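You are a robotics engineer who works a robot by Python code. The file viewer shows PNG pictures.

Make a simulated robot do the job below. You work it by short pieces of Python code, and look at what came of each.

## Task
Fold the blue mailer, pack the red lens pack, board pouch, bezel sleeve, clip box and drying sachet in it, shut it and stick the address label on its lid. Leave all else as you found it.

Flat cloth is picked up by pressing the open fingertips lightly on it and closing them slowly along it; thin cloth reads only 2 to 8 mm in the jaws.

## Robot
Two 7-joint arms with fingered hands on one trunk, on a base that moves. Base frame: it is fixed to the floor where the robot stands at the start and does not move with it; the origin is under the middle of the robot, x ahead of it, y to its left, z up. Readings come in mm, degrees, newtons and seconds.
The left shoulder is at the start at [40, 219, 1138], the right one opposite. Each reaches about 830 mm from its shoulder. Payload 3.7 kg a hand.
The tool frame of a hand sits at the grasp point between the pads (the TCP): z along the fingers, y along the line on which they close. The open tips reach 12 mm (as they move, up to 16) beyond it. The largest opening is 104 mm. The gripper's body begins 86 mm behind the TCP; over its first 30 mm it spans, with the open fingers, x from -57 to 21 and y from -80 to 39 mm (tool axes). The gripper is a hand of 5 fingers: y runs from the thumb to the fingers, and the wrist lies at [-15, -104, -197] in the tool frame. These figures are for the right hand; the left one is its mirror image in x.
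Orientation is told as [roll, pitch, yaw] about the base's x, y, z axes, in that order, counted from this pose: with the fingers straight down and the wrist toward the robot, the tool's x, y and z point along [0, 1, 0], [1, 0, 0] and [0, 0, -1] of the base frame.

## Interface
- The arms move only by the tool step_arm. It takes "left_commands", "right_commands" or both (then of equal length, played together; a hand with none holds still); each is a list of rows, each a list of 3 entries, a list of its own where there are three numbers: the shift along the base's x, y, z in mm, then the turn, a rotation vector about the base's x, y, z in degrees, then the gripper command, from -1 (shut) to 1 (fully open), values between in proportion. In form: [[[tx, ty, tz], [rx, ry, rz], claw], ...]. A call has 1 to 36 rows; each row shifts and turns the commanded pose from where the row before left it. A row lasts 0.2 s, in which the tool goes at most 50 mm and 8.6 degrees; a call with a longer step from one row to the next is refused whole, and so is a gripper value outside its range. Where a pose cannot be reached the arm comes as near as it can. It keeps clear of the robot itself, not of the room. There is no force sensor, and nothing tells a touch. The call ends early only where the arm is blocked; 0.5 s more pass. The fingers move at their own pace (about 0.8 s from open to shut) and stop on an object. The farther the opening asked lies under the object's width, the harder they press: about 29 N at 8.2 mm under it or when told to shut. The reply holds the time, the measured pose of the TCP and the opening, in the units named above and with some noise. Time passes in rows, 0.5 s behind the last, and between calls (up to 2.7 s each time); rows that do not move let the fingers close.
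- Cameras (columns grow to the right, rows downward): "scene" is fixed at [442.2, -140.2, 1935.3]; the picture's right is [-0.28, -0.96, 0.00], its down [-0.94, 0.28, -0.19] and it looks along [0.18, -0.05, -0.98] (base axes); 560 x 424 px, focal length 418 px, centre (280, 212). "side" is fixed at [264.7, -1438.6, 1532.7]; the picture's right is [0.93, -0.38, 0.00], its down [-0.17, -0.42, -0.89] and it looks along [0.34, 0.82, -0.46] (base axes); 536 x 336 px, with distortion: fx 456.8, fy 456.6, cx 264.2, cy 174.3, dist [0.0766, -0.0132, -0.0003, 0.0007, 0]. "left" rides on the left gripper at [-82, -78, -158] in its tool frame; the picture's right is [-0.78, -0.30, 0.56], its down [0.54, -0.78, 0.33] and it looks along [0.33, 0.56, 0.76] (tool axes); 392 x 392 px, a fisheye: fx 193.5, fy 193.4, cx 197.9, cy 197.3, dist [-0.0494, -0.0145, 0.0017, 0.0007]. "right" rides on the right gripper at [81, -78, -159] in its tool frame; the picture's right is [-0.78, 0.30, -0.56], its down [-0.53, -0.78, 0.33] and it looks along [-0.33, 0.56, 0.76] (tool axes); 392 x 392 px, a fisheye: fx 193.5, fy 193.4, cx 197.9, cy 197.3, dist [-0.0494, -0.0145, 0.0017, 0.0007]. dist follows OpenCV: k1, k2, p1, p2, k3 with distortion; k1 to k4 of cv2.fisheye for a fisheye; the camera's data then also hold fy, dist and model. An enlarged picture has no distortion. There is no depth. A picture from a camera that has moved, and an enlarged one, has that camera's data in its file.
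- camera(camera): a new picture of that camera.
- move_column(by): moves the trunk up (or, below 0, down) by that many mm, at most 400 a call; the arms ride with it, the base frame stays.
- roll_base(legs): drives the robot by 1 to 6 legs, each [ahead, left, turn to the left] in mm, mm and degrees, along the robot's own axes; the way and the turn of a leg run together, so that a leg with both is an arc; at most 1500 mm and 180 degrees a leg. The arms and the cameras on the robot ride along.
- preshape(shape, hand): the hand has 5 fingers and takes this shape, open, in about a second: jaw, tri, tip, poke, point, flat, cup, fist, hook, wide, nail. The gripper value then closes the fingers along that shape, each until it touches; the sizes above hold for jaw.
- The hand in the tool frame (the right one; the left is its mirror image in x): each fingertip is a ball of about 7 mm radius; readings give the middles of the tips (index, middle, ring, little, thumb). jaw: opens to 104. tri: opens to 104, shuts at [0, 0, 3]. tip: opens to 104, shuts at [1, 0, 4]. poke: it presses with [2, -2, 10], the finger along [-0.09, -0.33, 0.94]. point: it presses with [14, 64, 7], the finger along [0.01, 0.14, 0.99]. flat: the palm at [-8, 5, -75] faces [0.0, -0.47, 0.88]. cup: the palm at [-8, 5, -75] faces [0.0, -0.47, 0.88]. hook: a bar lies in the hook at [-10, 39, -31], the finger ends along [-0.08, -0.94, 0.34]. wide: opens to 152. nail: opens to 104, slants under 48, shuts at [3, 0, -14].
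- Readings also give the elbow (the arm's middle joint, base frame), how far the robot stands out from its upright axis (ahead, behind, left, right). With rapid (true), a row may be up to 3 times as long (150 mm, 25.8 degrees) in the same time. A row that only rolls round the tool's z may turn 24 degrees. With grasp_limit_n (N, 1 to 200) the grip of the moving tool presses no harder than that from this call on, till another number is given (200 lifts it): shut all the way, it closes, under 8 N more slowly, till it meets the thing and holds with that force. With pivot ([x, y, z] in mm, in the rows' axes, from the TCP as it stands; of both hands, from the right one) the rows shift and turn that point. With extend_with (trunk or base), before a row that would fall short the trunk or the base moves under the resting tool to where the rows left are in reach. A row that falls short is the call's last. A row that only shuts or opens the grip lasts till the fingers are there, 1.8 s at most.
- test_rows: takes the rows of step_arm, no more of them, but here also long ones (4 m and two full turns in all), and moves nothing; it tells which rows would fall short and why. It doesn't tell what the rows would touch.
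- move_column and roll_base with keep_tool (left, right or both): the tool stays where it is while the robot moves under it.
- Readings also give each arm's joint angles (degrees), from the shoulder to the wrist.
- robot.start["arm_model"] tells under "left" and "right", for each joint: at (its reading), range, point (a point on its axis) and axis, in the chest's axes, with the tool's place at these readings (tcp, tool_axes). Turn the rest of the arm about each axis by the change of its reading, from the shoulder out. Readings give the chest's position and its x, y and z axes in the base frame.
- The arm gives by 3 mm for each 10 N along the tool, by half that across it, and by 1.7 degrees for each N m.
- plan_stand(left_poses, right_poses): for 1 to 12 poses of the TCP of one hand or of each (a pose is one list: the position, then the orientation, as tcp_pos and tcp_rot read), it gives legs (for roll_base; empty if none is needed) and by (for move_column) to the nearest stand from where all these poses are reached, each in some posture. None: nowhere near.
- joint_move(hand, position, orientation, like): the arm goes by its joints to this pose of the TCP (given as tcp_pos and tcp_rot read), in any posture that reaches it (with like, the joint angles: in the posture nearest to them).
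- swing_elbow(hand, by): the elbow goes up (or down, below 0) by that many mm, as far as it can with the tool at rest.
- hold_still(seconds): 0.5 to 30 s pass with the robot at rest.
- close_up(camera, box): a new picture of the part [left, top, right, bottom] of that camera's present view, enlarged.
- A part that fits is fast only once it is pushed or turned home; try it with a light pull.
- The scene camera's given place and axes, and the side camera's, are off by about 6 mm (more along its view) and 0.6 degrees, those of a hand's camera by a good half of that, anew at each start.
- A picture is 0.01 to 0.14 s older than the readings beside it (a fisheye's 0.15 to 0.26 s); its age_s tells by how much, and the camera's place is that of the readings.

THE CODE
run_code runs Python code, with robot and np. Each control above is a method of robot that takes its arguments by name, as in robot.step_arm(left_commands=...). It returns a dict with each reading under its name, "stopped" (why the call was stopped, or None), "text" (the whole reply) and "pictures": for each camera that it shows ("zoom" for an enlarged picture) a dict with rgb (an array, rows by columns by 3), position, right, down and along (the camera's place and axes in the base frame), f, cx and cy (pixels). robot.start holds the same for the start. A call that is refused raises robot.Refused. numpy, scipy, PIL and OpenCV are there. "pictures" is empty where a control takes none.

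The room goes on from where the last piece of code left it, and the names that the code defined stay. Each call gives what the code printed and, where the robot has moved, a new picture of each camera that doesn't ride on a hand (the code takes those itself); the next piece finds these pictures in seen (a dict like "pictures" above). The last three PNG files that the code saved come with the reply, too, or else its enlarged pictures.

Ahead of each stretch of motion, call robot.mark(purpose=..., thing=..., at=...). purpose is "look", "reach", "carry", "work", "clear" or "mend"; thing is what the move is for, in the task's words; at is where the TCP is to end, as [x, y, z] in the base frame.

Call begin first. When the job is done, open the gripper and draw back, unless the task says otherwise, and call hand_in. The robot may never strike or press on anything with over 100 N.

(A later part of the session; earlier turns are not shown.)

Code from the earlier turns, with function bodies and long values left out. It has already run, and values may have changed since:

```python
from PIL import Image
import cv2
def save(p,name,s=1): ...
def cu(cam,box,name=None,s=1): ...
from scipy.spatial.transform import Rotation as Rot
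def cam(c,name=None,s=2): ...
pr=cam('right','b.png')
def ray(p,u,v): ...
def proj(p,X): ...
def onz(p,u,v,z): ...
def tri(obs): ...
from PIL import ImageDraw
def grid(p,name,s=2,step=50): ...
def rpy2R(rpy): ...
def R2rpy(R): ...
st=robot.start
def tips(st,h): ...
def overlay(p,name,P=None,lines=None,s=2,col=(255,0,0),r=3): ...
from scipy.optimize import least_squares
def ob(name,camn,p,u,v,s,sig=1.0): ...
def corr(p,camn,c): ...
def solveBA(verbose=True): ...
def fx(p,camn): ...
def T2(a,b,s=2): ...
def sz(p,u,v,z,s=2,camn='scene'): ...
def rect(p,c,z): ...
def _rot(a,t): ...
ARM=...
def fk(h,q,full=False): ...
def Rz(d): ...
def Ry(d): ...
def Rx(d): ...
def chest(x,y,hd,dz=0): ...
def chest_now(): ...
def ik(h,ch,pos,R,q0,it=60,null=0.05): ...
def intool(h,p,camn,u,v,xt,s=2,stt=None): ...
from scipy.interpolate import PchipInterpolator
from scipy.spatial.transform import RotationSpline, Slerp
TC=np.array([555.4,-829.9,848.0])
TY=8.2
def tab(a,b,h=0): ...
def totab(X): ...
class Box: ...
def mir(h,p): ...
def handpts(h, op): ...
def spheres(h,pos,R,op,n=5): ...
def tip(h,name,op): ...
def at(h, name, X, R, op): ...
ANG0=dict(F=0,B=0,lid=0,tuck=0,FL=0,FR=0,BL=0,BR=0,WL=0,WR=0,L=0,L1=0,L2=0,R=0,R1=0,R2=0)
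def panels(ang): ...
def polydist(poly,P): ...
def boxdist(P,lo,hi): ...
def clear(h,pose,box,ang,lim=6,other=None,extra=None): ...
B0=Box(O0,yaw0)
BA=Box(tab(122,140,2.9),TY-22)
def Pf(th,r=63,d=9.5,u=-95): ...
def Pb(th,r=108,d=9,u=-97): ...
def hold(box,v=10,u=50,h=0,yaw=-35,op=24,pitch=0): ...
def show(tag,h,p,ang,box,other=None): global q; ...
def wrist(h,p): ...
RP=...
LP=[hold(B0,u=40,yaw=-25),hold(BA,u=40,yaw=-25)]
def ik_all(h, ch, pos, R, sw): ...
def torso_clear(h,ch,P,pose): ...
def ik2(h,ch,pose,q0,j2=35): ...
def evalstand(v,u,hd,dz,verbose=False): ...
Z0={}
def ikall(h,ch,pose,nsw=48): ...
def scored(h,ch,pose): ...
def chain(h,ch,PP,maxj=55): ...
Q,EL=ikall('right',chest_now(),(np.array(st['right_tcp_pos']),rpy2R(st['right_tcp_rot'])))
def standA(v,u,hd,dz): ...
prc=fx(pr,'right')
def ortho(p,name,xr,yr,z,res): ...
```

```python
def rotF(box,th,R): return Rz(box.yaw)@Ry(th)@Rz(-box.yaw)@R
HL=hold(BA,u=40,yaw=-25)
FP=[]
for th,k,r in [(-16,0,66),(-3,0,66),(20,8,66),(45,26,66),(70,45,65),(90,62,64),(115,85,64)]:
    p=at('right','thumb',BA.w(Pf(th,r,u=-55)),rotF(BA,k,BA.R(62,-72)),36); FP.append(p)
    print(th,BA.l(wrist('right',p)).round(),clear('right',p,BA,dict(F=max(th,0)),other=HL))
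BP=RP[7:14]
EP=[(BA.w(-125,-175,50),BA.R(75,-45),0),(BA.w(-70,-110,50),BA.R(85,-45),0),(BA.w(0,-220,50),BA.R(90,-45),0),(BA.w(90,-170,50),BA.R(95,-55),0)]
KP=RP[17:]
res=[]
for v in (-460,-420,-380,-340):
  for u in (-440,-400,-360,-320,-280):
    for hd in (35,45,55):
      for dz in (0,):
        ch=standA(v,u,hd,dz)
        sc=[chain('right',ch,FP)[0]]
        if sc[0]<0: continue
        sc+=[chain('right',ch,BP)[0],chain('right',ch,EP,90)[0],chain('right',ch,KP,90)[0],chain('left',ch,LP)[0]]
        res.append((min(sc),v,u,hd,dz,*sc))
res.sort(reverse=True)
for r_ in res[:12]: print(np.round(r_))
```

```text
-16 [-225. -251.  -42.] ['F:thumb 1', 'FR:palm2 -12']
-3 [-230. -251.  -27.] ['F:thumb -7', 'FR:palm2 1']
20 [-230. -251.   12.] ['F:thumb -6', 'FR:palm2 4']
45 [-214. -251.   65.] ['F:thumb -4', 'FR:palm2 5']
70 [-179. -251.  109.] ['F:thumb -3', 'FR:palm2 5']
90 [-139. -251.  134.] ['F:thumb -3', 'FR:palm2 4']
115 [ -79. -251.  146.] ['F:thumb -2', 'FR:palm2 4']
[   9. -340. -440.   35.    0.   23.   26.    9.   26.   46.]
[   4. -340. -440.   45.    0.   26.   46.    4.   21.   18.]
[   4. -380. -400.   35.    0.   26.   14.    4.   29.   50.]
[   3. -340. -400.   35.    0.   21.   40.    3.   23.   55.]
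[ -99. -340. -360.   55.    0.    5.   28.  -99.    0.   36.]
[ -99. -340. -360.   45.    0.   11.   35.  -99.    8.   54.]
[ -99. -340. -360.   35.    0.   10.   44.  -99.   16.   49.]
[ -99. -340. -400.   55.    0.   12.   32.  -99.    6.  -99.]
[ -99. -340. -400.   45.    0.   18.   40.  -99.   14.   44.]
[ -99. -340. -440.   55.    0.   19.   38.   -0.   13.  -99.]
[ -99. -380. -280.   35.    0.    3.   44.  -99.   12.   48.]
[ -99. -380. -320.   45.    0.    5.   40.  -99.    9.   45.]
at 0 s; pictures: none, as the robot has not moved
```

```python
EP=[(BA.w(-115,-175,50),BA.R(85,-58),0),(BA.w(-70,-115,50),BA.R(88,-52),0),(BA.w(0,-220,50),BA.R(90,-52),0),(BA.w(90,-170,50),BA.R(95,-55),0)]
for s in [(-360,-420,35,0),(-360,-400,35,0),(-370,-410,35,-30),(-350,-400,32,-20)]:
    ch=standA(*s); print(s,ch[0],[round(chain('right',ch,P_,90)[0]) for P_ in (FP,BP,EP,KP)],round(chain('left',ch,LP)[0]))
ch=standA(-355,-410,35,0)
sc,sol_=chain('right',ch,FP+[(BA.w(20,-230,120),BA.R(80,-55),0),(BA.w(150,-230,20),BA.R(85,-70),0)]+BP,60)
print(sc)
for q_,e_,m_ in sol_: print(q_.round(),BA.l(e_).round(),round(m_))
for p in (FP[0],FP[3],FP[6],BP[0],BP[5],KP[0],KP[2]):
    Q,EL,m=scored('right',ch,p); print('branch+',m[Q[:,5]>0].max() if (Q[:,5]>0).any() else None,'branch-',m[Q[:,5]<0].max() if (Q[:,5]<0).any() else None)
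```

```text
(-360, -420, 35, 0) [ 210.8 -996.6 1136.7] [28, 22, 14, 27] 48
(-360, -400, 35, 0) [ 215.6 -977.2 1136.7] [25, 31, 11, 26] 54
(-370, -410, 35, -30) [ 203.5 -984.5 1106.7] [25, 37, 9, 23] 51
(-350, -400, 32, -20) [ 225.3 -979.8 1116.7] [24, 38, 9, 23] 54
6.9499832318602675
[ 30.   6. -95.  91. -84. -69. 106.] [ -60. -488.   10.] 29
[ 30.   6. -95.  94. -82. -69. 103.] [ -57. -485.   12.] 29
[ 34.   6. -96. 101. -72. -73. 101.] [ -42. -476.   23.] 29
[ 41.   7. -95. 109. -53. -79. 108.] [ -12. -463.   48.] 30
[ 37.  10. -81. 115. -39. -73. 110.] [ -15. -484.   38.] 29
[ 31.  10. -67. 117. -24. -67. 108.] [ -34. -501.   21.] 27
[ 21.   5. -46. 115.  -2. -63.  98.] [ -83. -504.   -4.] 28
[ 10.  53. -34. 137.   5. -16.  44.] [ -12. -739.   92.] 7
[ 10.  34. -22.  88. -21.  39.  60.] [ -44. -672.   28.] 56
[ 35.  -4.  22.  32. -75.  75.  56.] [ -42. -441.   38.] 19
[ 37.  -3.  22.  33. -77.  76.  59.] [ -34. -440.   43.] 20
[ 35.  -8.  28.  50. -92.  77.  75.] [ -53. -425.   40.] 15
[  35.  -12.   27.   68. -106.   79.   94.] [ -69. -411.   40.] 11
[  34.  -13.   18.   83. -118.   84.  112.] [ -76. -407.   39.] 10
[  29.  -11.   10.   90. -119.   84.  118.] [ -90. -422.   24.] 12
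[  37.   -6.    6.   70. -104.   92.  121.] [ -41. -425.   47.] 17
branch+ 29.113507613601058 branch- 29.113507613601058
branch+ 30.514414017692104 branch- 30.514414017692104
branch+ None branch- 29.42243063321348
branch+ 30.078114590227415 branch- 26.79291483619997
branch+ 54.38232744955758 branch- 54.27473697300394
branch+ 26.026435092665338 branch- 26.026435092665338
branch+ 27.237055326032504 branch- 42.890191610134025
at 0 s; pictures: none, as the robot has not moved
```

```python
CMD={}
def sync(r,hands=('left','right')):
    global st
    st=r
    for h in hands: CMD[h]=(np.array(r[h+'_tcp_pos'],float),rpy2R(r[h+'_tcp_rot']),CMD[h][2] if h in CMD else 104.)
def leg_to(x,y,hd):
    x0,y0,h0=st['robot x, y, heading']; th=np.radians(hd-h0)
    d=Rz(-(h0+hd)/2)@np.array([x-x0,y-y0,0]); k=1 if abs(th)<1e-6 else th/(2*np.sin(th/2))
    return [float(d[0]*k),float(d[1]*k),float(hd-h0)]
sync(robot.start)
X=BA.w(-355,-405,0); L=leg_to(X[0],X[1],BA.yaw+35); print(X,L)
robot.mark(purpose='reach',thing='blue mailer',at=[float(x) for x in hold(B0,u=40,yaw=-25)[0]])
r=robot.roll_base(legs=[L]); print(r['text']); sync(r)
```

```text
[ 214.8 -982.6  850.9] [32.44523456121708, -1011.379432991, 21.3]
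clock: 5.9
left_tcp_pos: [735.3, -693.9, 1063.6]
left_tcp_rot: [0.0, 0.1, 21.5]
left_opening: 103.8
left_shape: jaw
left_fingertips: [[-6.8, 58.5, 2.8], [10.9, 58.3, 3.9], [28.1, 60.0, 0.0], [43.0, 56.5, -19.2], [0.2, -59.0, 1.6]]
left_joint angles: [81.6, 17.5, -53.1, 86.1, 44.8, -101.8, 49.1]
left_elbow: [430.8, -572.0, 1105.1]
right_tcp_pos: [703.4, -1058.0, 1118.3]
right_tcp_rot: [0.0, 0.1, 21.4]
right_opening: 103.6
right_shape: jaw
right_fingertips: [[5.6, 58.4, 2.8], [-10.9, 58.7, 4.1], [-28.5, 58.8, 0.8], [-43.0, 57.1, -19.0], [0.2, -58.6, 1.8]]
right_joint angles: [81.0, 54.7, -38.1, 122.0, -106.0, 112.1, -127.6]
right_elbow: [606.7, -1331.7, 1123.3]
trunk travel left (down, up): [-375.0, 96.0]
robot x, y, heading: [220.7, -978.6, 21.4]
stands out: [661.0, 359.0, 376.0, 549.0]
chest position: [221.5, -978.4, 1138.0]
chest axes: [[0.9304, 0.3666, -0.0024], [-0.3666, 0.9304, 0.0002], [0.0023, 0.0007, 1.0]]
at 6 s; pictures: scene, side
```

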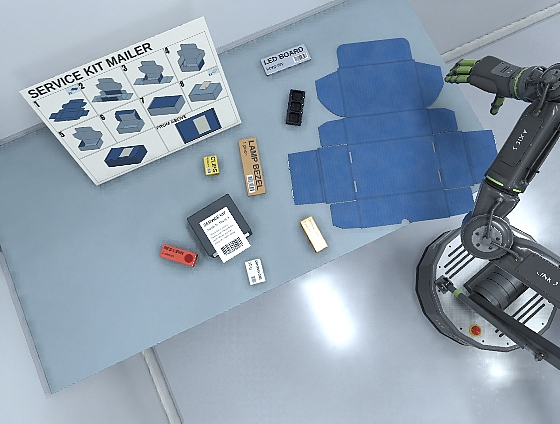

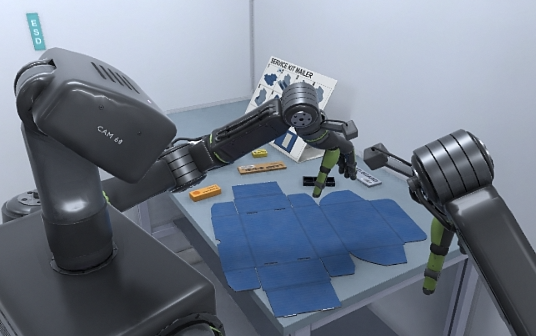

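```python
st1=st
G1=cu('scene',[430,45,520,125]); overlay(fx(G1,'scene'),'a.png',tips(st,'left'))
G2=cu('side',[300,130,460,300]); overlay(fx(G2,'side'),'b.png',np.vstack([tips(st,'left'),tips(st,'right')]))
def boxlines(box,ang,top=1.5): return [box.w(np.array([a+(b-a)*t for a,b in zip(p,np.roll(p,-1,0)) for t in np.linspace(0,1,7)])+[0,0,top]) for p in panels(ang).values()]
G3=cam('right'); overlay(fx(G3,'right'),'c.png',lines=boxlines(B0,{}),s=2.5)
```

```text
at 6 s; pictures: a.png, b.png, c.png
```

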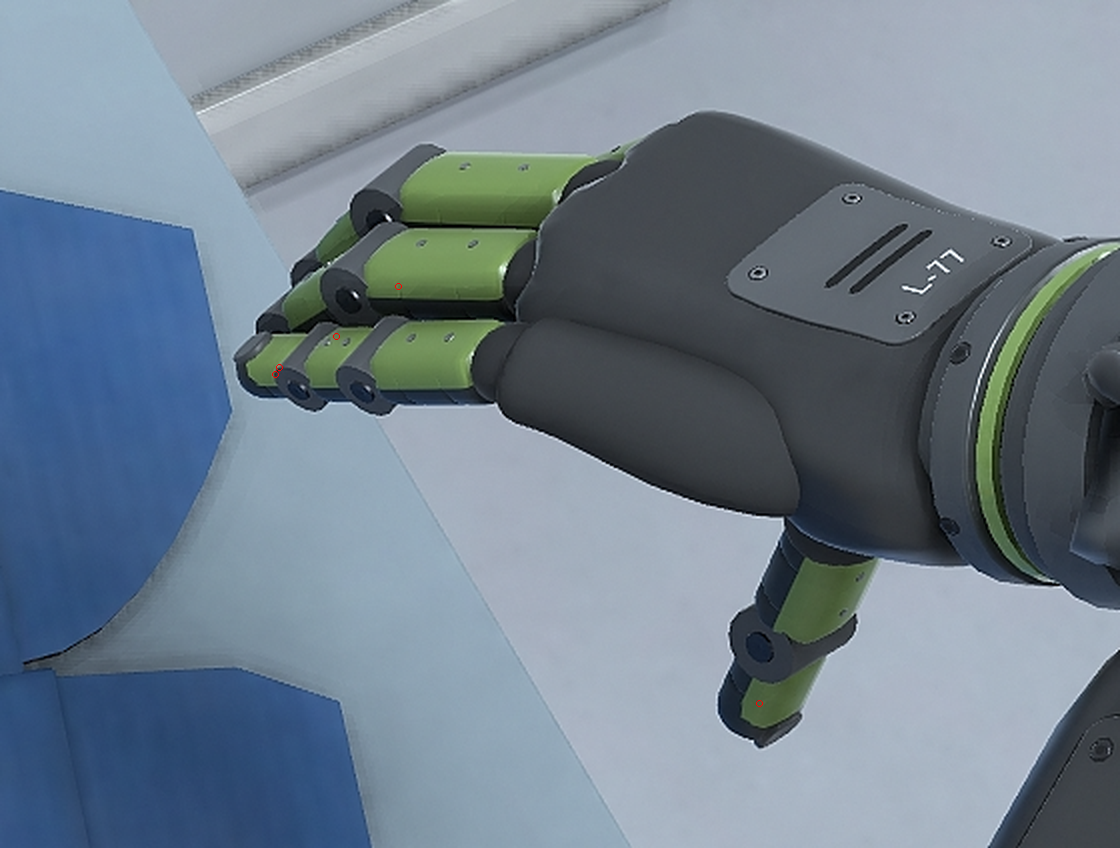

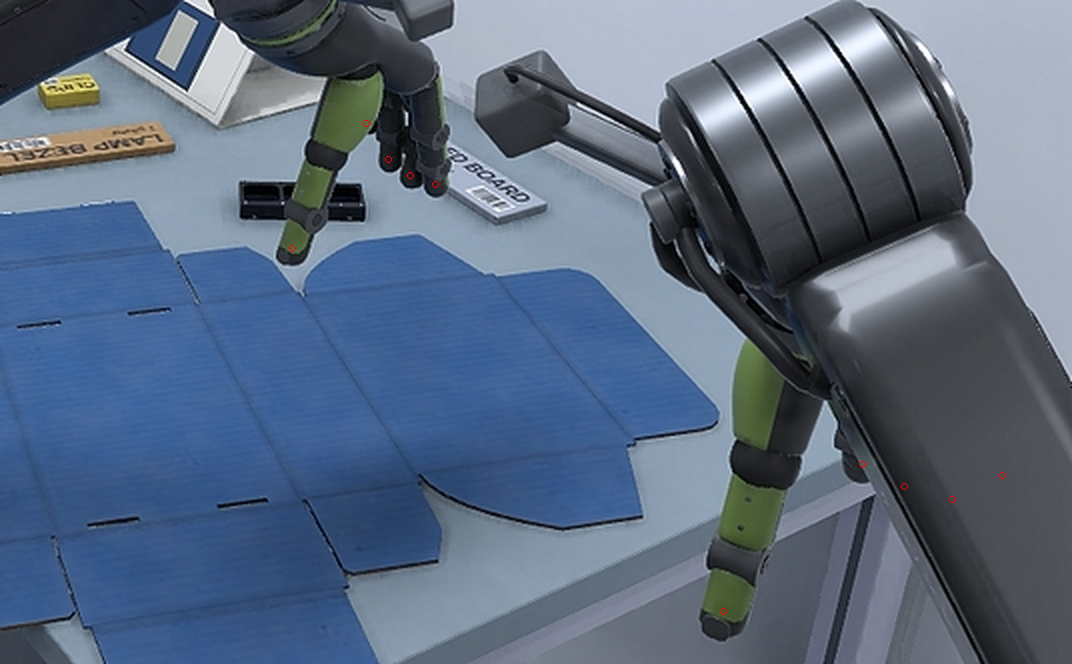

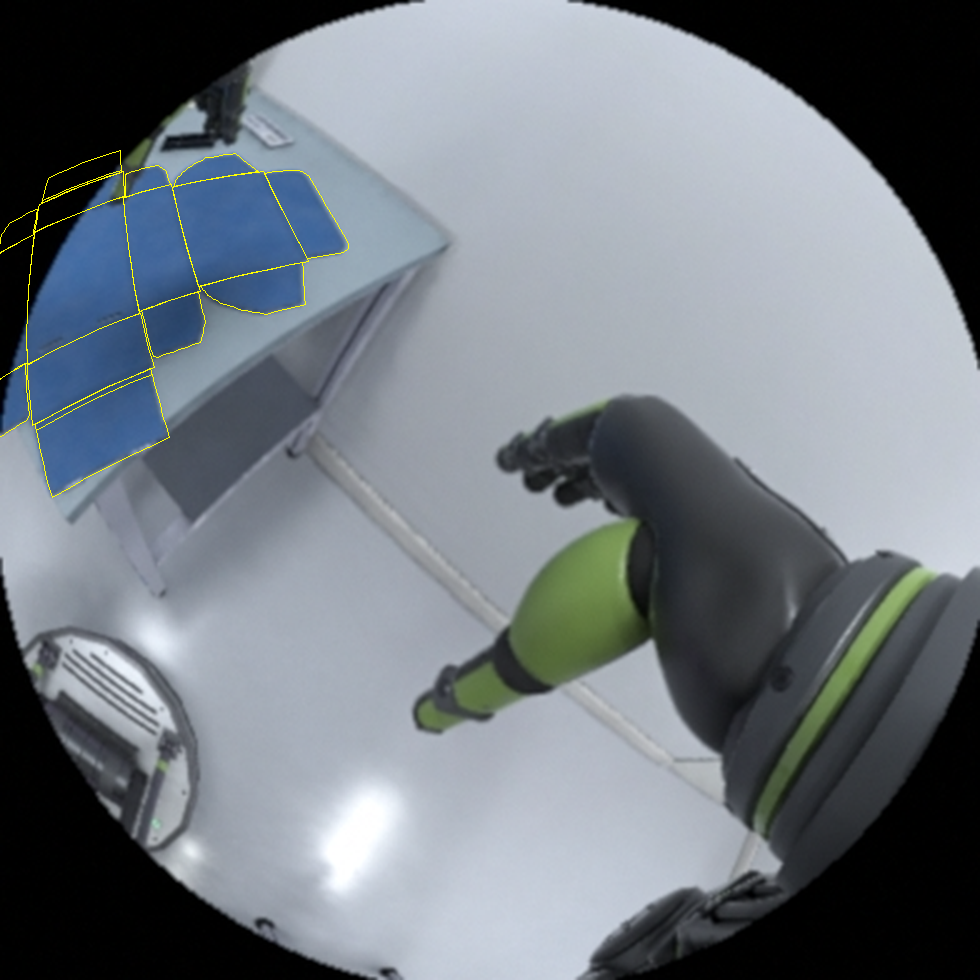

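```python
def angd(A,B): return np.degrees(np.linalg.norm(Rot.from_matrix(B@A.T).as_rotvec()))
def path(h,keys,v=35,w=7,n=None,start=None):
    # keys: poses or (pose, mm per row, deg per row); a smooth path through them, as poses row by row
    P=[start or CMD[h]]; T=[0.]
    for k in keys:
        if isinstance(k[0],tuple): p=k[0]; vv=k[1]; ww=k[2] if len(k)>2 else w
        else: p=k; vv=v; ww=w
        T.append(T[-1]+max(np.linalg.norm(p[0]-P[-1][0])/vv,angd(P[-1][1],p[1])/ww,abs(p[2]-P[-1][2])/26,0.3)); P.append(p)
    T=np.array(T); N=n or max(1,int(np.ceil(T[-1])))
    fp=PchipInterpolator(T,np.array([np.r_[p[0],p[2]] for p in P]))
    Q=Rot.from_matrix(np.array([p[1] for p in P])).as_quat()
    for i in range(1,len(Q)):
        if Q[i]@Q[i-1]<0: Q[i]*=-1
    fq=PchipInterpolator(T,Q)
    while True:
        ts=np.linspace(0,T[-1],N+1); A=fp(ts); RR=Rot.from_quat(fq(ts)).as_matrix()
        ok=np.linalg.norm(np.diff(A[:,:3],axis=0),axis=1).max()<49 and max(angd(a,b) for a,b in zip(RR[:-1],RR[1:]))<8.5
        if ok: break
        N+=1
    return [(A[i,:3],RR[i],float(A[i,3])) for i in range(1,N+1)]
def torows(h,poses,start=None):
    p0=start or CMD[h]; rows=[]
    for p in poses:
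        rows.append([[float(x) for x in p[0]-p0[0]],[float(x) for x in np.degrees(Rot.from_matrix(p[1]@p0[1].T).as_rotvec())],float(np.clip(p[2]/52-1,-1,1))]); p0=p
    return rows
def report(hands=('left','right')):
    for h in hands:
        d=np.array(st[h+'_tcp_pos'])-CMD[h][0]
        print(h,'tcp',st[h+'_tcp_pos'],'off',d.round(1),'rot off',round(angd(rpy2R(st[h+'_tcp_rot']),CMD[h][1]),1),'open',st[h+'_opening'],'q',np.round(st[h+'_joint angles']).astype(int).tolist())
def run(left=None,right=None,**kw):
    global st
    D={h:list(p) for h,p in (('left',left),('right',right)) if p}
    n=max(len(p) for p in D.values())
    for h in D: D[h]+=[D[h][-1]]*(n-len(D[h]))
    nch=int(np.ceil(n/36)); cuts=np.linspace(0,n,nch+1).round().astype(int)
    for a,b in zip(cuts[:-1],cuts[1:]):
        r=robot.step_arm(**{h+'_commands':torows(h,D[h][a:b]) for h in D},**kw); st=r
        for h in D: CMD[h]=D[h][b-1]
        if r['stopped']:
            print('STOPPED',r['stopped']); print(r['text']); report(); sync(r,tuple(D)); return False
    print('clock',r['clock'],'rows',n); report()
    extra=[l for l in r['text'].split('\n') if not any(l.startswith(k) for k in ('clock','left_','right_','trunk travel','robot x','stands out','chest'))]
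    if extra: print('\n'.join(extra))
    return True
def test(h,poses,start=None):
    idx=np.unique(np.linspace(0,len(poses)-1,min(len(poses),36)).round().astype(int))
    r=robot.test_rows(**{h+'_commands':torows(h,[poses[i] for i in idx],start)})
    print(r['text'] if len(r['text'])<900 else r['text'][:900])
H0=hold(B0,u=40,yaw=-25)
test('left',[hold(B0,u=40,yaw=-25,h=40),H0,hold(BA,u=40,yaw=-25)])
Fpre=(BA.w(-215,-130,-15),BA.R(62,-72),36)
test('right',path('right',[(BA.w(-170,-330,130),BA.R(55,-40),60),Fpre]+FP))
```

```text
every row is in reach
left fingertips at the last pose, as now bent (base frame): [[716.0, -679.0, 860.0], [728.0, -667.0, 859.0], [739.0, -654.0, 863.0], [746.0, -640.0, 882.0], [629.0, -601.0, 861.0]]
right hand would fall short: row 2, 3, 4, 5, 6, 7, 8, 9, 10, 11, 12, 13, 14, 15, 16, 32, 33 (row 2: joint 4 at its end (1 is at the shoulder); short by 7.0 mm and 1.0 degrees; another posture of the arm reaches the last pose; with extend_with the robot looks for a place from which the rows are in reach)
right fingertips at the last pose, as now bent (base frame): [[669.0, -707.0, 912.0], [669.0, -714.0, 897.0], [669.0, -725.0, 884.0], [667.0, -749.0, 879.0], [552.0, -715.0, 914.0]]
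at 6 s; pictures: scene, side
```

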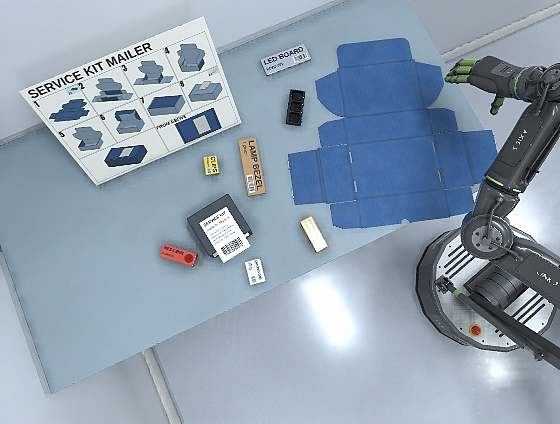

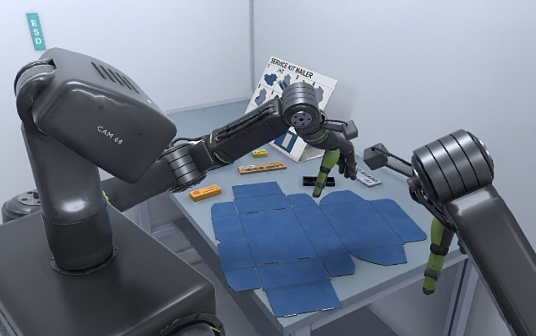

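```python
def mark(purpose,thing,pose): robot.mark(purpose=purpose,thing=thing,at=[round(float(x),1) for x in (pose[0] if isinstance(pose,tuple) else pose)])
H0=hold(B0,v=5,u=40,yaw=-25,op=30,h=-3)
mark('reach','blue mailer',H0)
run(left=path('left',[hold(B0,v=5,u=35,yaw=-23,op=30,h=45),(hold(B0,v=5,u=40,yaw=-25,op=30,h=8),22),(H0,6)],v=40))
print(st['left_fingertips']); print(tips(st,'left'))
```

```text
clock 9.3 rows 15
left tcp [680.0, -499.9, 864.7] off [-0.1 -0.9  5.5] rot off 0.2 open 30.6 q [59, 37, -40, 61, 81, -76, -48]
right tcp [702.8, -1057.5, 1118.8] off [-0.6  0.5  0.5] rot off 0.1 open 103.6 q [81, 55, -38, 122, -106, 112, -128]
left joints allow a turn about the tool's z of: [30.0, -170.0]
[[-4.9, 21.3, 3.9], [11.1, 21.1, 3.2], [27.2, 21.5, 0.1], [42.8, 25.1, -11.5], [0.8, -22.8, 2.7]]
[[ 694.6 -516.1  860.8]
 [ 703.7 -502.9  861.5]
 [ 713.2 -490.   864.6]
 [ 725.1 -479.2  876.2]
 [ 661.8 -486.2  862. ]]
at 9 s; pictures: scene, side
```

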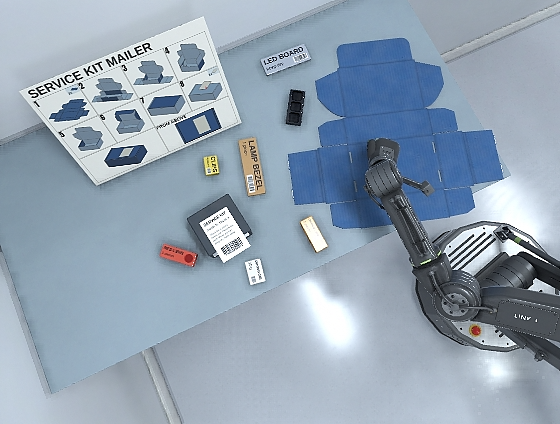

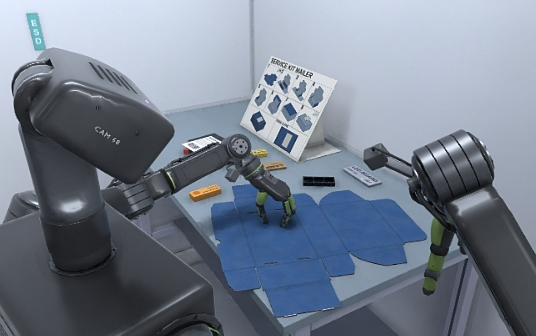

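```python
G4=cam('left'); overlay(fx(G4,'left'),'a.png',lines=boxlines(B0,{}),P=tips(st,'left'),s=2.5)
G5=cu('left',[150,120,330,300]); overlay(fx(G5,'left'),'b.png',P=tips(st,'left'),s=2.5)
G6=cu('side',[225,170,325,240]); overlay(fx(G6,'side'),'c.png',P=tips(st,'left'),s=2)
print(G4['position'])
```

```text
[ 568.2 -521.3 1022.4]
at 9 s; pictures: a.png, b.png, c.png
```

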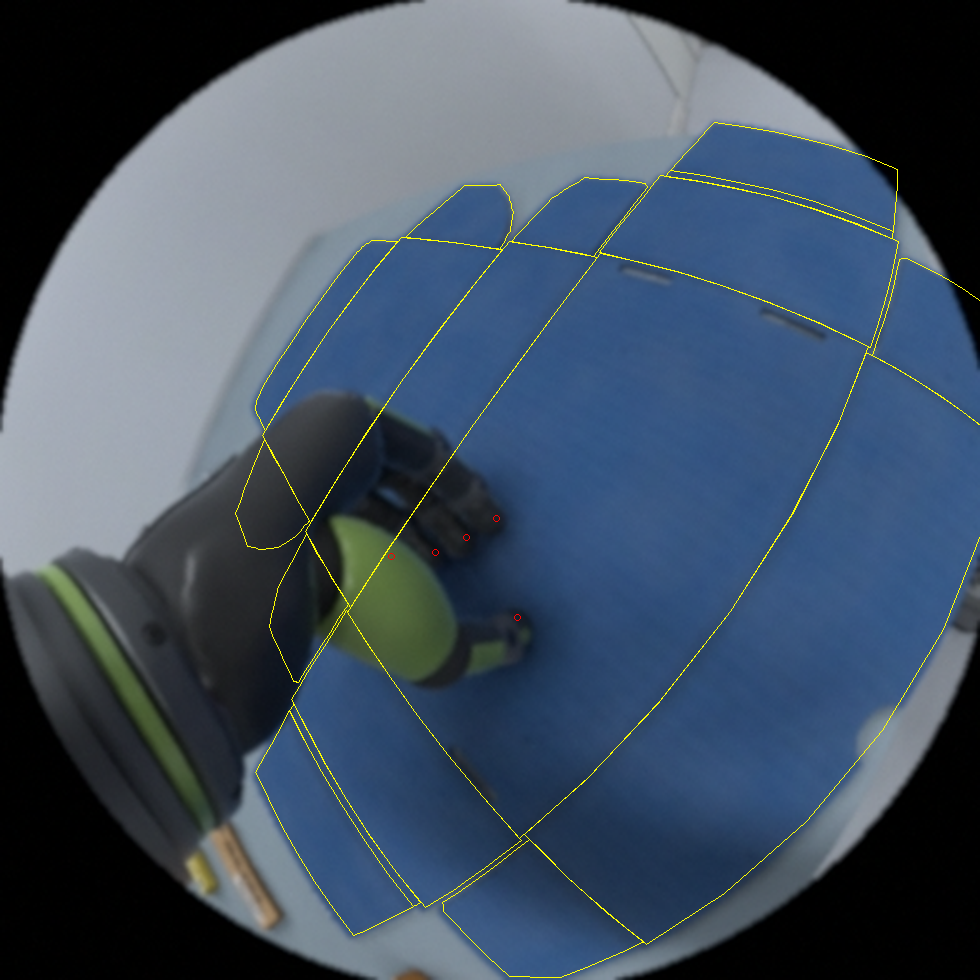

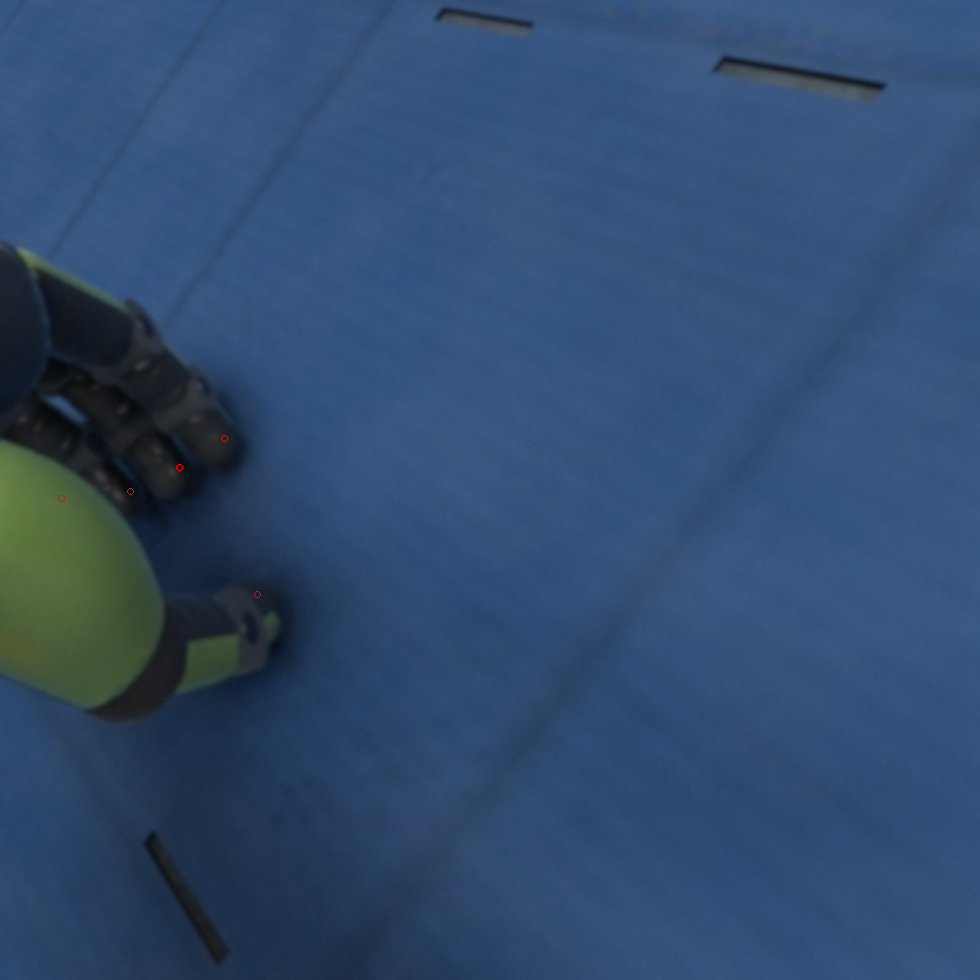

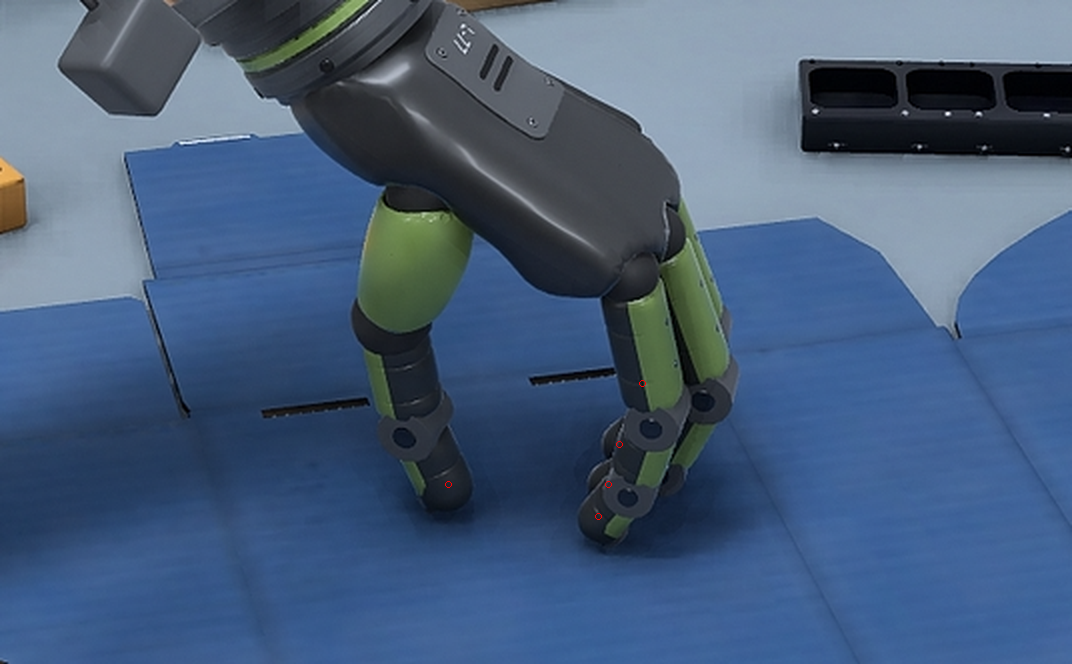

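```python
HA=hold(BA,v=5,u=40,yaw=-25,op=30,h=-0.8)
def lerp(a,b,t): return (a[0]+(b[0]-a[0])*t,Slerp([0,1],Rot.from_matrix([a[1],b[1]]))(t).as_matrix(),a[2]+(b[2]-a[2])*t)
Hm=lerp(hold(B0,v=5,u=40,yaw=-25,op=30,h=-0.8),HA,0.35)
mark('work','blue mailer',HA)
run(left=path('left',[Hm],v=13))
def look(box,ang,boxes=(('scene',[280,25,560,240]),),names='abc'):
    out=[]
    for (c,b),nm in zip(boxes,names):
        p=fx(cu(c,b) if b else cam(c),c); out.append(p)
        overlay(p,nm+'.png',lines=boxlines(box,ang,0) if box else None,s=2 if c in('scene','side') else 2.5)
    return out
look(Box(B0.O+(BA.O-B0.O)*0.35,B0.yaw+(BA.yaw-B0.yaw)*0.35),{});
```

```text
clock 10.5 rows 4
left tcp [677.5, -547.7, 864.2] off [ 0.8 -0.6  2.8] rot off 0.2 open 28.5 q [56, 38, -43, 72, 80, -74, -40]
right tcp [703.1, -1057.2, 1118.8] off [-0.3  0.8  0.5] rot off 0.1 open 103.6 q [81, 55, -38, 122, -106, 112, -128]
left joints allow a turn about the tool's z of: [50.0, -180.0]
at 11 s; pictures: scene, side, a.png
```

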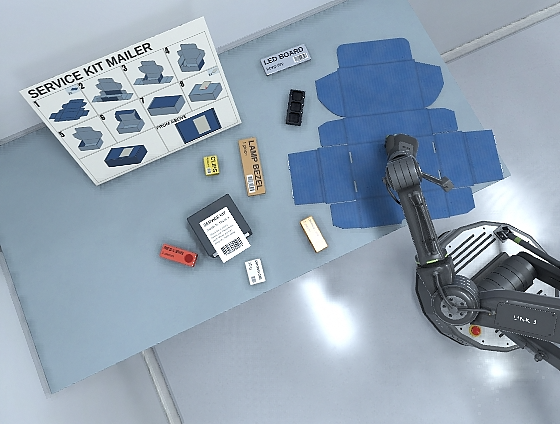

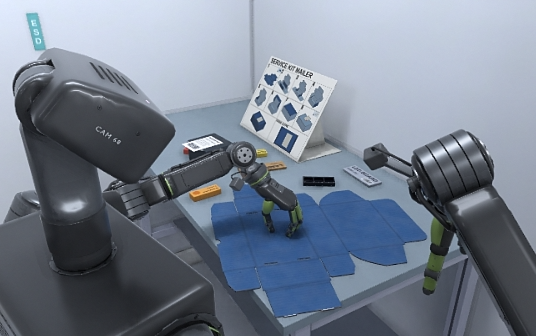

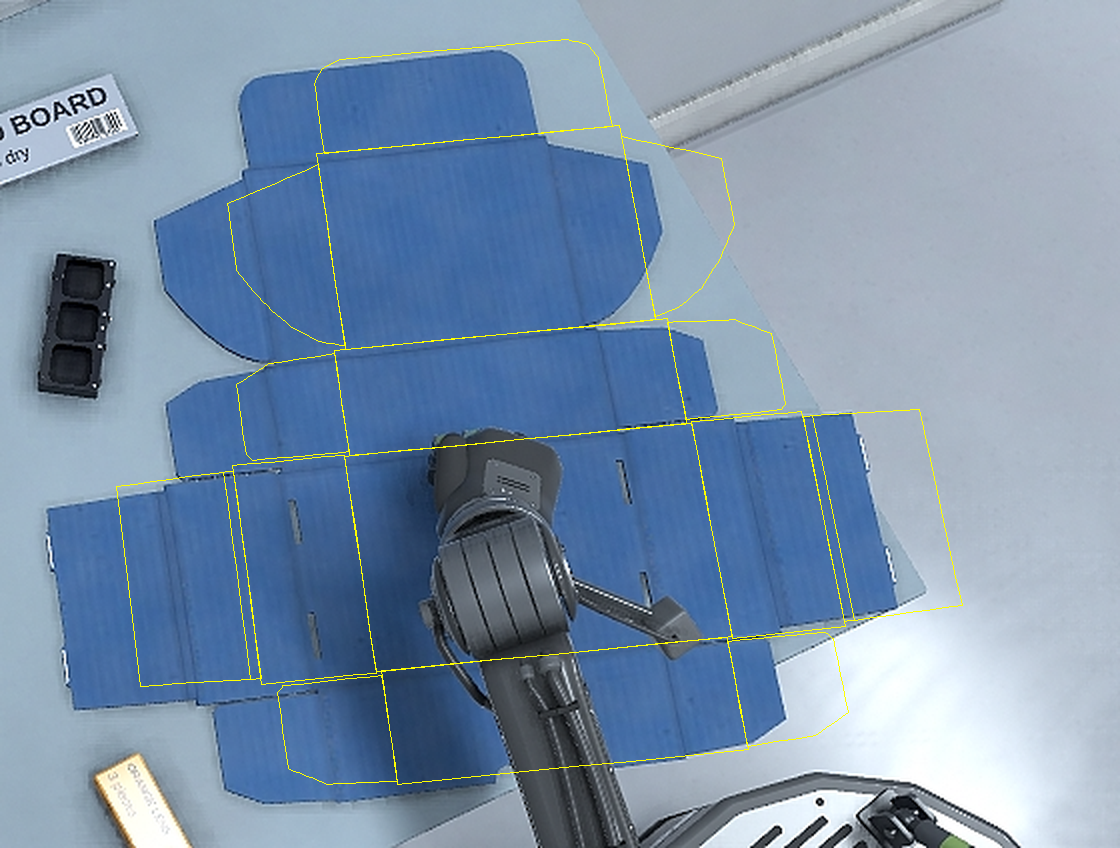

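```python
def padhold(box,v=0,u=-10,h=0,yaw=-25,hand='left'):
    R=box.R(yaw,-1.2,25 if hand=='left' else -25)
    low=min((R@mir(hand,[6.5,58.5,2.8]))[2]-7.2,(R@mir(hand,[0,-59,1.7]))[2]-7.8)
    return (box.w(v,u,-low+h),R,104)
mark('mend','blue mailer',padhold(B0,h=-3))
up=lerp(CMD['left'],padhold(B0),0.3); up=(up[0]+[0,0,14],up[1],up[2])
run(left=path('left',[(up,12),(padhold(B0,h=9),20),(padhold(B0,h=-3),6)]))
print(tips(st,'left'))
look(None,{},(('side',[225,170,345,255]),));
```

```text
clock 12.2 rows 6
left tcp [667.6, -548.6, 861.3] off [ 1.  -1.2  2.1] rot off 0.3 open 97.7 q [46, 47, -45, 98, 56, -58, -27]
right tcp [702.7, -1057.7, 1118.9] off [-0.7  0.3  0.6] rot off 0.1 open 103.6 q [81, 55, -38, 122, -106, 112, -128]
left joints allow a turn about the tool's z of: [160.0, -200.0]
[[ 713.4 -584.   857.4]
 [ 722.  -572.4  864. ]
 [ 730.6 -561.   874.9]
 [ 730.9 -554.3  897.5]
 [ 619.7 -514.   859.8]]
at 12 s; pictures: scene, side, a.png
```

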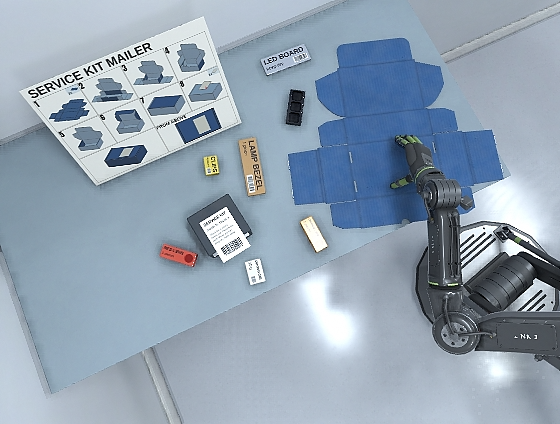

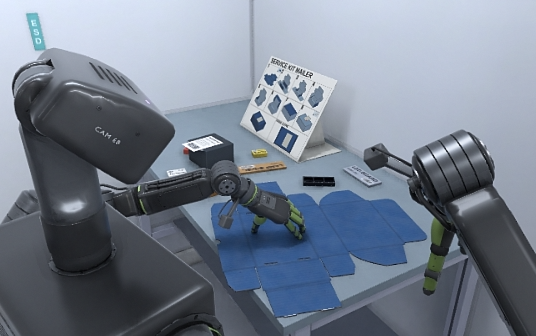

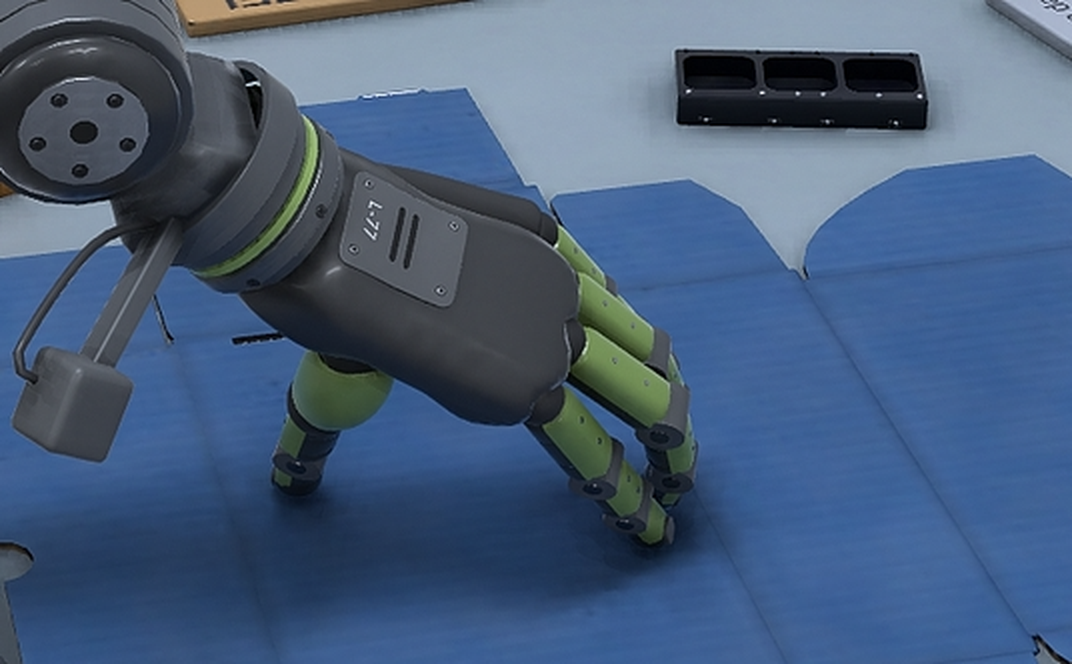

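```python
PA=padhold(BA,h=-3.5); Pm=lerp(padhold(B0,h=-3.5),PA,0.3)
mark('work','blue mailer',PA)
run(left=path('left',[Pm],v=11))
look(Box(B0.O+(BA.O-B0.O)*0.3,B0.yaw+(BA.yaw-B0.yaw)*0.3),{});
```

```text
clock 13.6 rows 4
left tcp [662.7, -587.4, 862.1] off [-0.1  0.9  3.4] rot off 0.4 open 94.0 q [45, 45, -46, 104, 51, -61, -21]
right tcp [703.0, -1057.1, 1118.8] off [-0.4  0.9  0.5] rot off 0.1 open 103.6 q [81, 55, -38, 122, -106, 112, -128]
left joints allow a turn about the tool's z of: [180.0, -170.0]
at 14 s; pictures: scene, side, a.png
```

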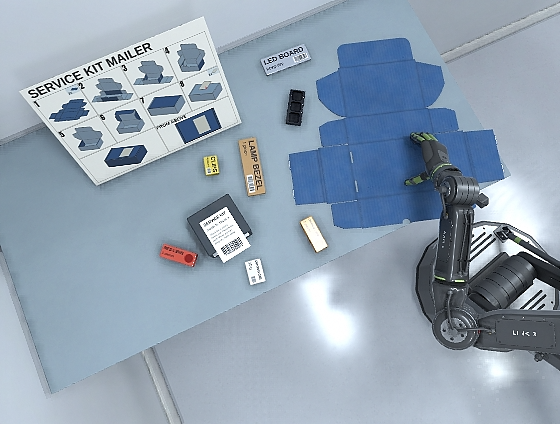

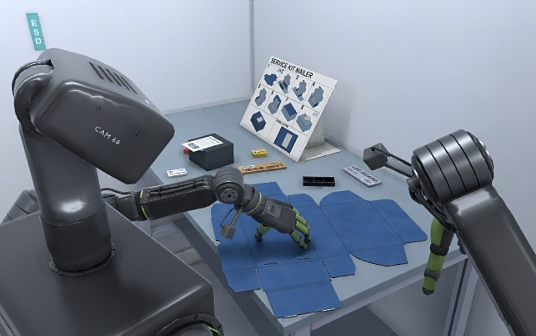

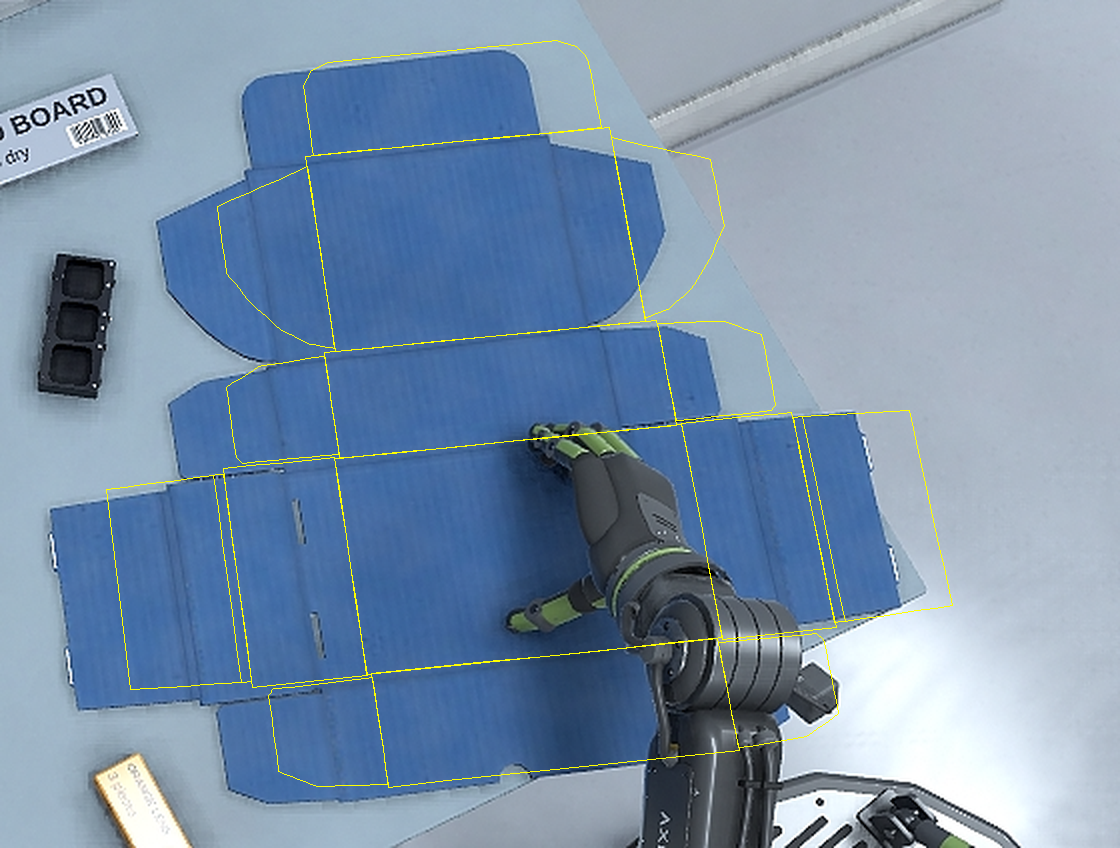

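```python
print(st['left_fingertips']); print(tips(st,'left'))
# fit the blank's pose to its outline in the scene picture
def bluemask(p):
    a=np.asarray(p['rgb']).astype(float); return (a[...,2]-a[...,0])/(a.sum(2)+30)
from scipy.ndimage import map_coordinates, gaussian_filter
def fit_outline(p,box,ang,names,free=(),reach=7,excl=None,verbose=True):
    M=gaussian_filter(bluemask(p),0.7); x=np.r_[box.O[:2],box.yaw,[dict(ANG0,**ang)[k] for k in free]]
    def samp(x):
        b=Box([x[0],x[1],box.O[2]],x[2]); PN=panels(dict(ang,**dict(zip(free,x[3:])))); A=[];D=[]
        for n in names:
            poly=PN[n]+[0,0,1.0]
            for a,c in zip(poly,np.roll(poly,-1,0)):
                m=max(2,int(np.linalg.norm(c-a)/8+0.3))
                for t in (np.arange(m)+0.5)/m: A.append(a+(c-a)*t); D.append((c-a)/np.linalg.norm(c-a))
        A=b.w(np.array(A)); return proj(p,A),proj(p,A+np.array(D)@Rz(b.yaw).T)
    for it in range(4):
        U,U2=samp(x); Tn=U2-U; Tn/=np.linalg.norm(Tn,axis=1)[:,None]; Nn=np.c_[-Tn[:,1],Tn[:,0]]
        s=np.arange(-reach,reach+.01,0.25); G=U[:,None]+Nn[:,None]*s[None,:,None]
        V=map_coordinates(M,[G[...,1]-0.5,G[...,0]-0.5],order=1,mode='constant',cval=np.nan); dV=np.abs(np.gradient(V,axis=1)); dV=np.nan_to_num(dV)
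        j=dV.argmax(1); ok=(dV.max(1)>0.008)&(np.nanmax(V,1)>0.2)&(np.nanmin(V,1)<0.12)
        Q=U+Nn*s[j][:,None]
        f=lambda y:(((samp(y)[0]-Q)*Nn).sum(1))[ok]
        so=least_squares(f,x,loss='cauchy',f_scale=0.7,diff_step=1e-4); x=so.x; reach=max(3,reach*0.6)
    if verbose: print('fit',x.round(2).tolist(),'n',ok.sum(),'med',np.median(np.abs(so.fun)).round(2))
    return Box([x[0],x[1],box.O[2]],x[2]),dict(ang,**dict(zip(free,x[3:])))
import warnings; warnings.filterwarnings('ignore')
p=fx(cu('scene',[280,25,560,240]),'scene')
B1,_=fit_outline(p,B0,{},['tuck','WL','WR','L2','FL','BL','BR','F','R2'])
ch=chest_now()
HL=hold(B1,v=5,u=30,yaw=-25,op=30)
for yw,pt in [(52,-72),(62,-78),(70,-80)]:
    FP=[]
    for th,k,r_ in [(-18,0,70),(-3,0,67),(20,8,66),(45,26,66),(70,45,65),(90,62,64),(115,85,64)]:
        p=at('right','thumb',B1.w(Pf(th,r_,u=-100)),rotF(B1,k,B1.R(yw,pt)),36); FP.append(p)
        print(th,B1.l(wrist('right',p)).round(),clear('right',p,B1,dict(F=max(th,0)),other=HL))
    sc,so=chain('right',ch,FP); print(sc,[s_[0].round().tolist() for s_ in so[::3]] if so else None)
```

```text
[[-5.9, 58.4, 2.6], [10.8, 58.3, 3.6], [28.3, 59.2, -0.3], [43.0, 56.2, -18.4], [-0.6, -58.1, 1.4]]
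[[ 707.6 -625.1  858.4]
 [ 716.5 -612.4  864.7]
 [ 725.3 -601.3  875.7]
 [ 725.8 -594.8  898.3]
 [ 615.7 -553.3  859.4]]
fit [667.67, -539.98, -9.71] n 234 med 0.5
-18 [-261. -278.  -45.] ['table:thumb 4']
-3 [-263. -278.  -27.] ['F:thumb -4', 'FR:thumb -3']
20 [-263. -278.   16.] ['F:thumb -4', 'FR:thumb -3']
45 [-244. -278.   79.] ['F:thumb -2', 'FR:thumb -2']
70 [-202. -278.  132.] ['F:thumb -1', 'FR:thumb -1']
90 [-154. -278.  162.] ['F:thumb -0', 'FR:thumb -0']
115 [ -82. -278.  179.] ['F:thumb -0', 'FR:thumb 0']
13.283295126635215 [[29.0, -10.0, -92.0, 72.0, -84.0, -71.0, 107.0], [38.0, -7.0, -86.0, 93.0, -52.0, -76.0, 100.0], [32.0, -9.0, -46.0, 97.0, -0.0, -71.0, 91.0]]
-18 [-227. -294.  -67.] ['FR:palm2 2', 'table:thumb 4']
-3 [-230. -294.  -50.] ['F:thumb -1', 'FR:thumb -2']
20 [-232. -294.  -11.] ['F:thumb -3', 'FR:thumb -3']
45 [-223. -294.   45.] ['F:thumb -1', 'FR:thumb -1']
70 [-194. -294.   92.] ['F:thumb -0', 'FR:thumb -0']
90 [-158. -294.  122.] ['F:thumb -0', 'FR:thumb 0']
115 [-101. -294.  143.] ['F:thumb -0', 'FR:thumb 1']
17.799387092882476 [[30.0, -5.0, -92.0, 71.0, -95.0, -64.0, 120.0], [46.0, -3.0, -97.0, 92.0, -56.0, -75.0, 117.0], [30.0, -3.0, -52.0, 100.0, -10.0, -60.0, 105.0]]
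-18 [-198. -303.  -75.] ['FR:palm2 -4', 'table:thumb 4']
-3 [-201. -303.  -57.] ['F:thumb -0', 'FR:thumb -3']
20 [-205. -303.  -22.] ['F:thumb -2', 'FR:thumb -4']
45 [-201. -303.   26.] ['F:thumb -1', 'FR:thumb -2']
70 [-179. -303.   67.] ['F:thumb -1', 'FR:thumb -1']
90 [-151. -303.   94.] ['F:thumb -0', 'FR:thumb -1']
115 [-106. -303.  114.] ['F:thumb -0', 'FR:thumb -0']
20.97357350223432 [[31.0, -2.0, -91.0, 71.0, -102.0, -59.0, 130.0], [40.0, 1.0, -91.0, 91.0, -68.0, -63.0, 124.0], [26.0, -2.0, -53.0, 99.0, -18.0, -50.0, 113.0]]
at 16 s; pictures: 060_zoom.png
```

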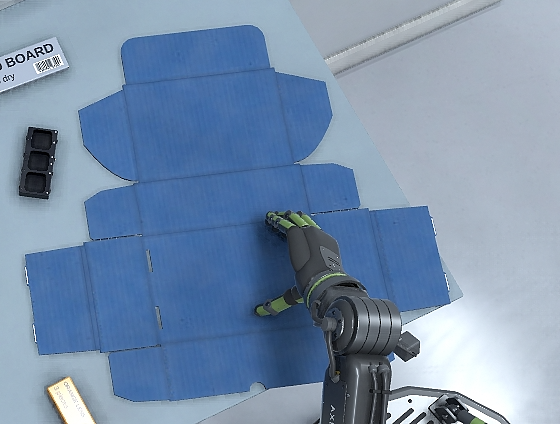

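```python
HL=hold(B1,v=8,u=35,yaw=-25,op=30,h=-1.5)
RF=B1.R(60,-77)
FP=[at('right','thumb',B1.w(Pf(th,r_,u=-92)),rotF(B1,k,RF),36) for th,k,r_ in [(-17,0,71),(-3,0,68),(20,8,67),(45,26,66),(70,45,65),(90,62,64),(105,74,64)]]
Fpre=(FP[0][0]+Rz(B1.yaw)@[-38,-30,0],RF,36)
V1=(B1.w(-40,-270,190),B1.R(50,-30),70); V2=(B1.w(-165,-170,70),B1.R(58,-62),36)
PR=path('right',[V1,V2,Fpre],v=42)
print(len(PR))
for p in PR[::2]+[Fpre,FP[0]]: print(B1.l(p[0]).round(),round(np.linalg.norm(wrist('right',p)-(ch[0]+ch[1]@[37,-218,1]))),clear('right',p,B1,{},other=HL,lim=12))
test('right',PR)
test('right',PR+path('right',FP,start=Fpre,v=20))
```

```text
15
[ 102. -468.  264.] 320 []
[  61. -399.  248.] 292 []
[  17. -337.  226.] 270 []
[ -28. -283.  198.] 261 []
[ -79. -239.  164.] 269 []
[-137. -202.  115.] 312 []
[-167. -162.   60.] 396 []
[-179. -119.   -6.] 505 ['FR:ring 12']
[-179. -119.   -6.] 505 ['FR:ring 12']
[-141.  -89.   -6.] 525 ['F:middle 10', 'FR:palm2 3', 'table:thumb 3']
right hand would fall short: row 11, 12, 13, 14, 15 (row 11: the arm would meet the robot's body; short by 4.0 mm and 1.0 degrees; another posture of the arm reaches the last pose; with extend_with the robot looks for a place from which the rows are in reach)
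right fingertips at the last pose, as now bent (base frame): [[476.0, -611.0, 902.0], [490.0, -621.0, 902.0], [501.0, -635.0, 903.0], [500.0, -659.0, 906.0], [464.0, -636.0, 788.0]]
right hand would fall short: row 11, 12, 13, 14, 15, 17 (row 11: the arm would meet the robot's body; short by 4.0 mm and 1.0 degrees; another posture of the arm reaches the last pose; with extend_with the robot looks for a place from which the rows are in reach)
right fingertips at the last pose, as now bent (base frame): [[664.0, -612.0, 933.0], [668.0, -621.0, 918.0], [670.0, -633.0, 906.0], [670.0, -657.0, 903.0], [550.0, -620.0, 909.0]]
at 18 s; pictures: scene, side
```

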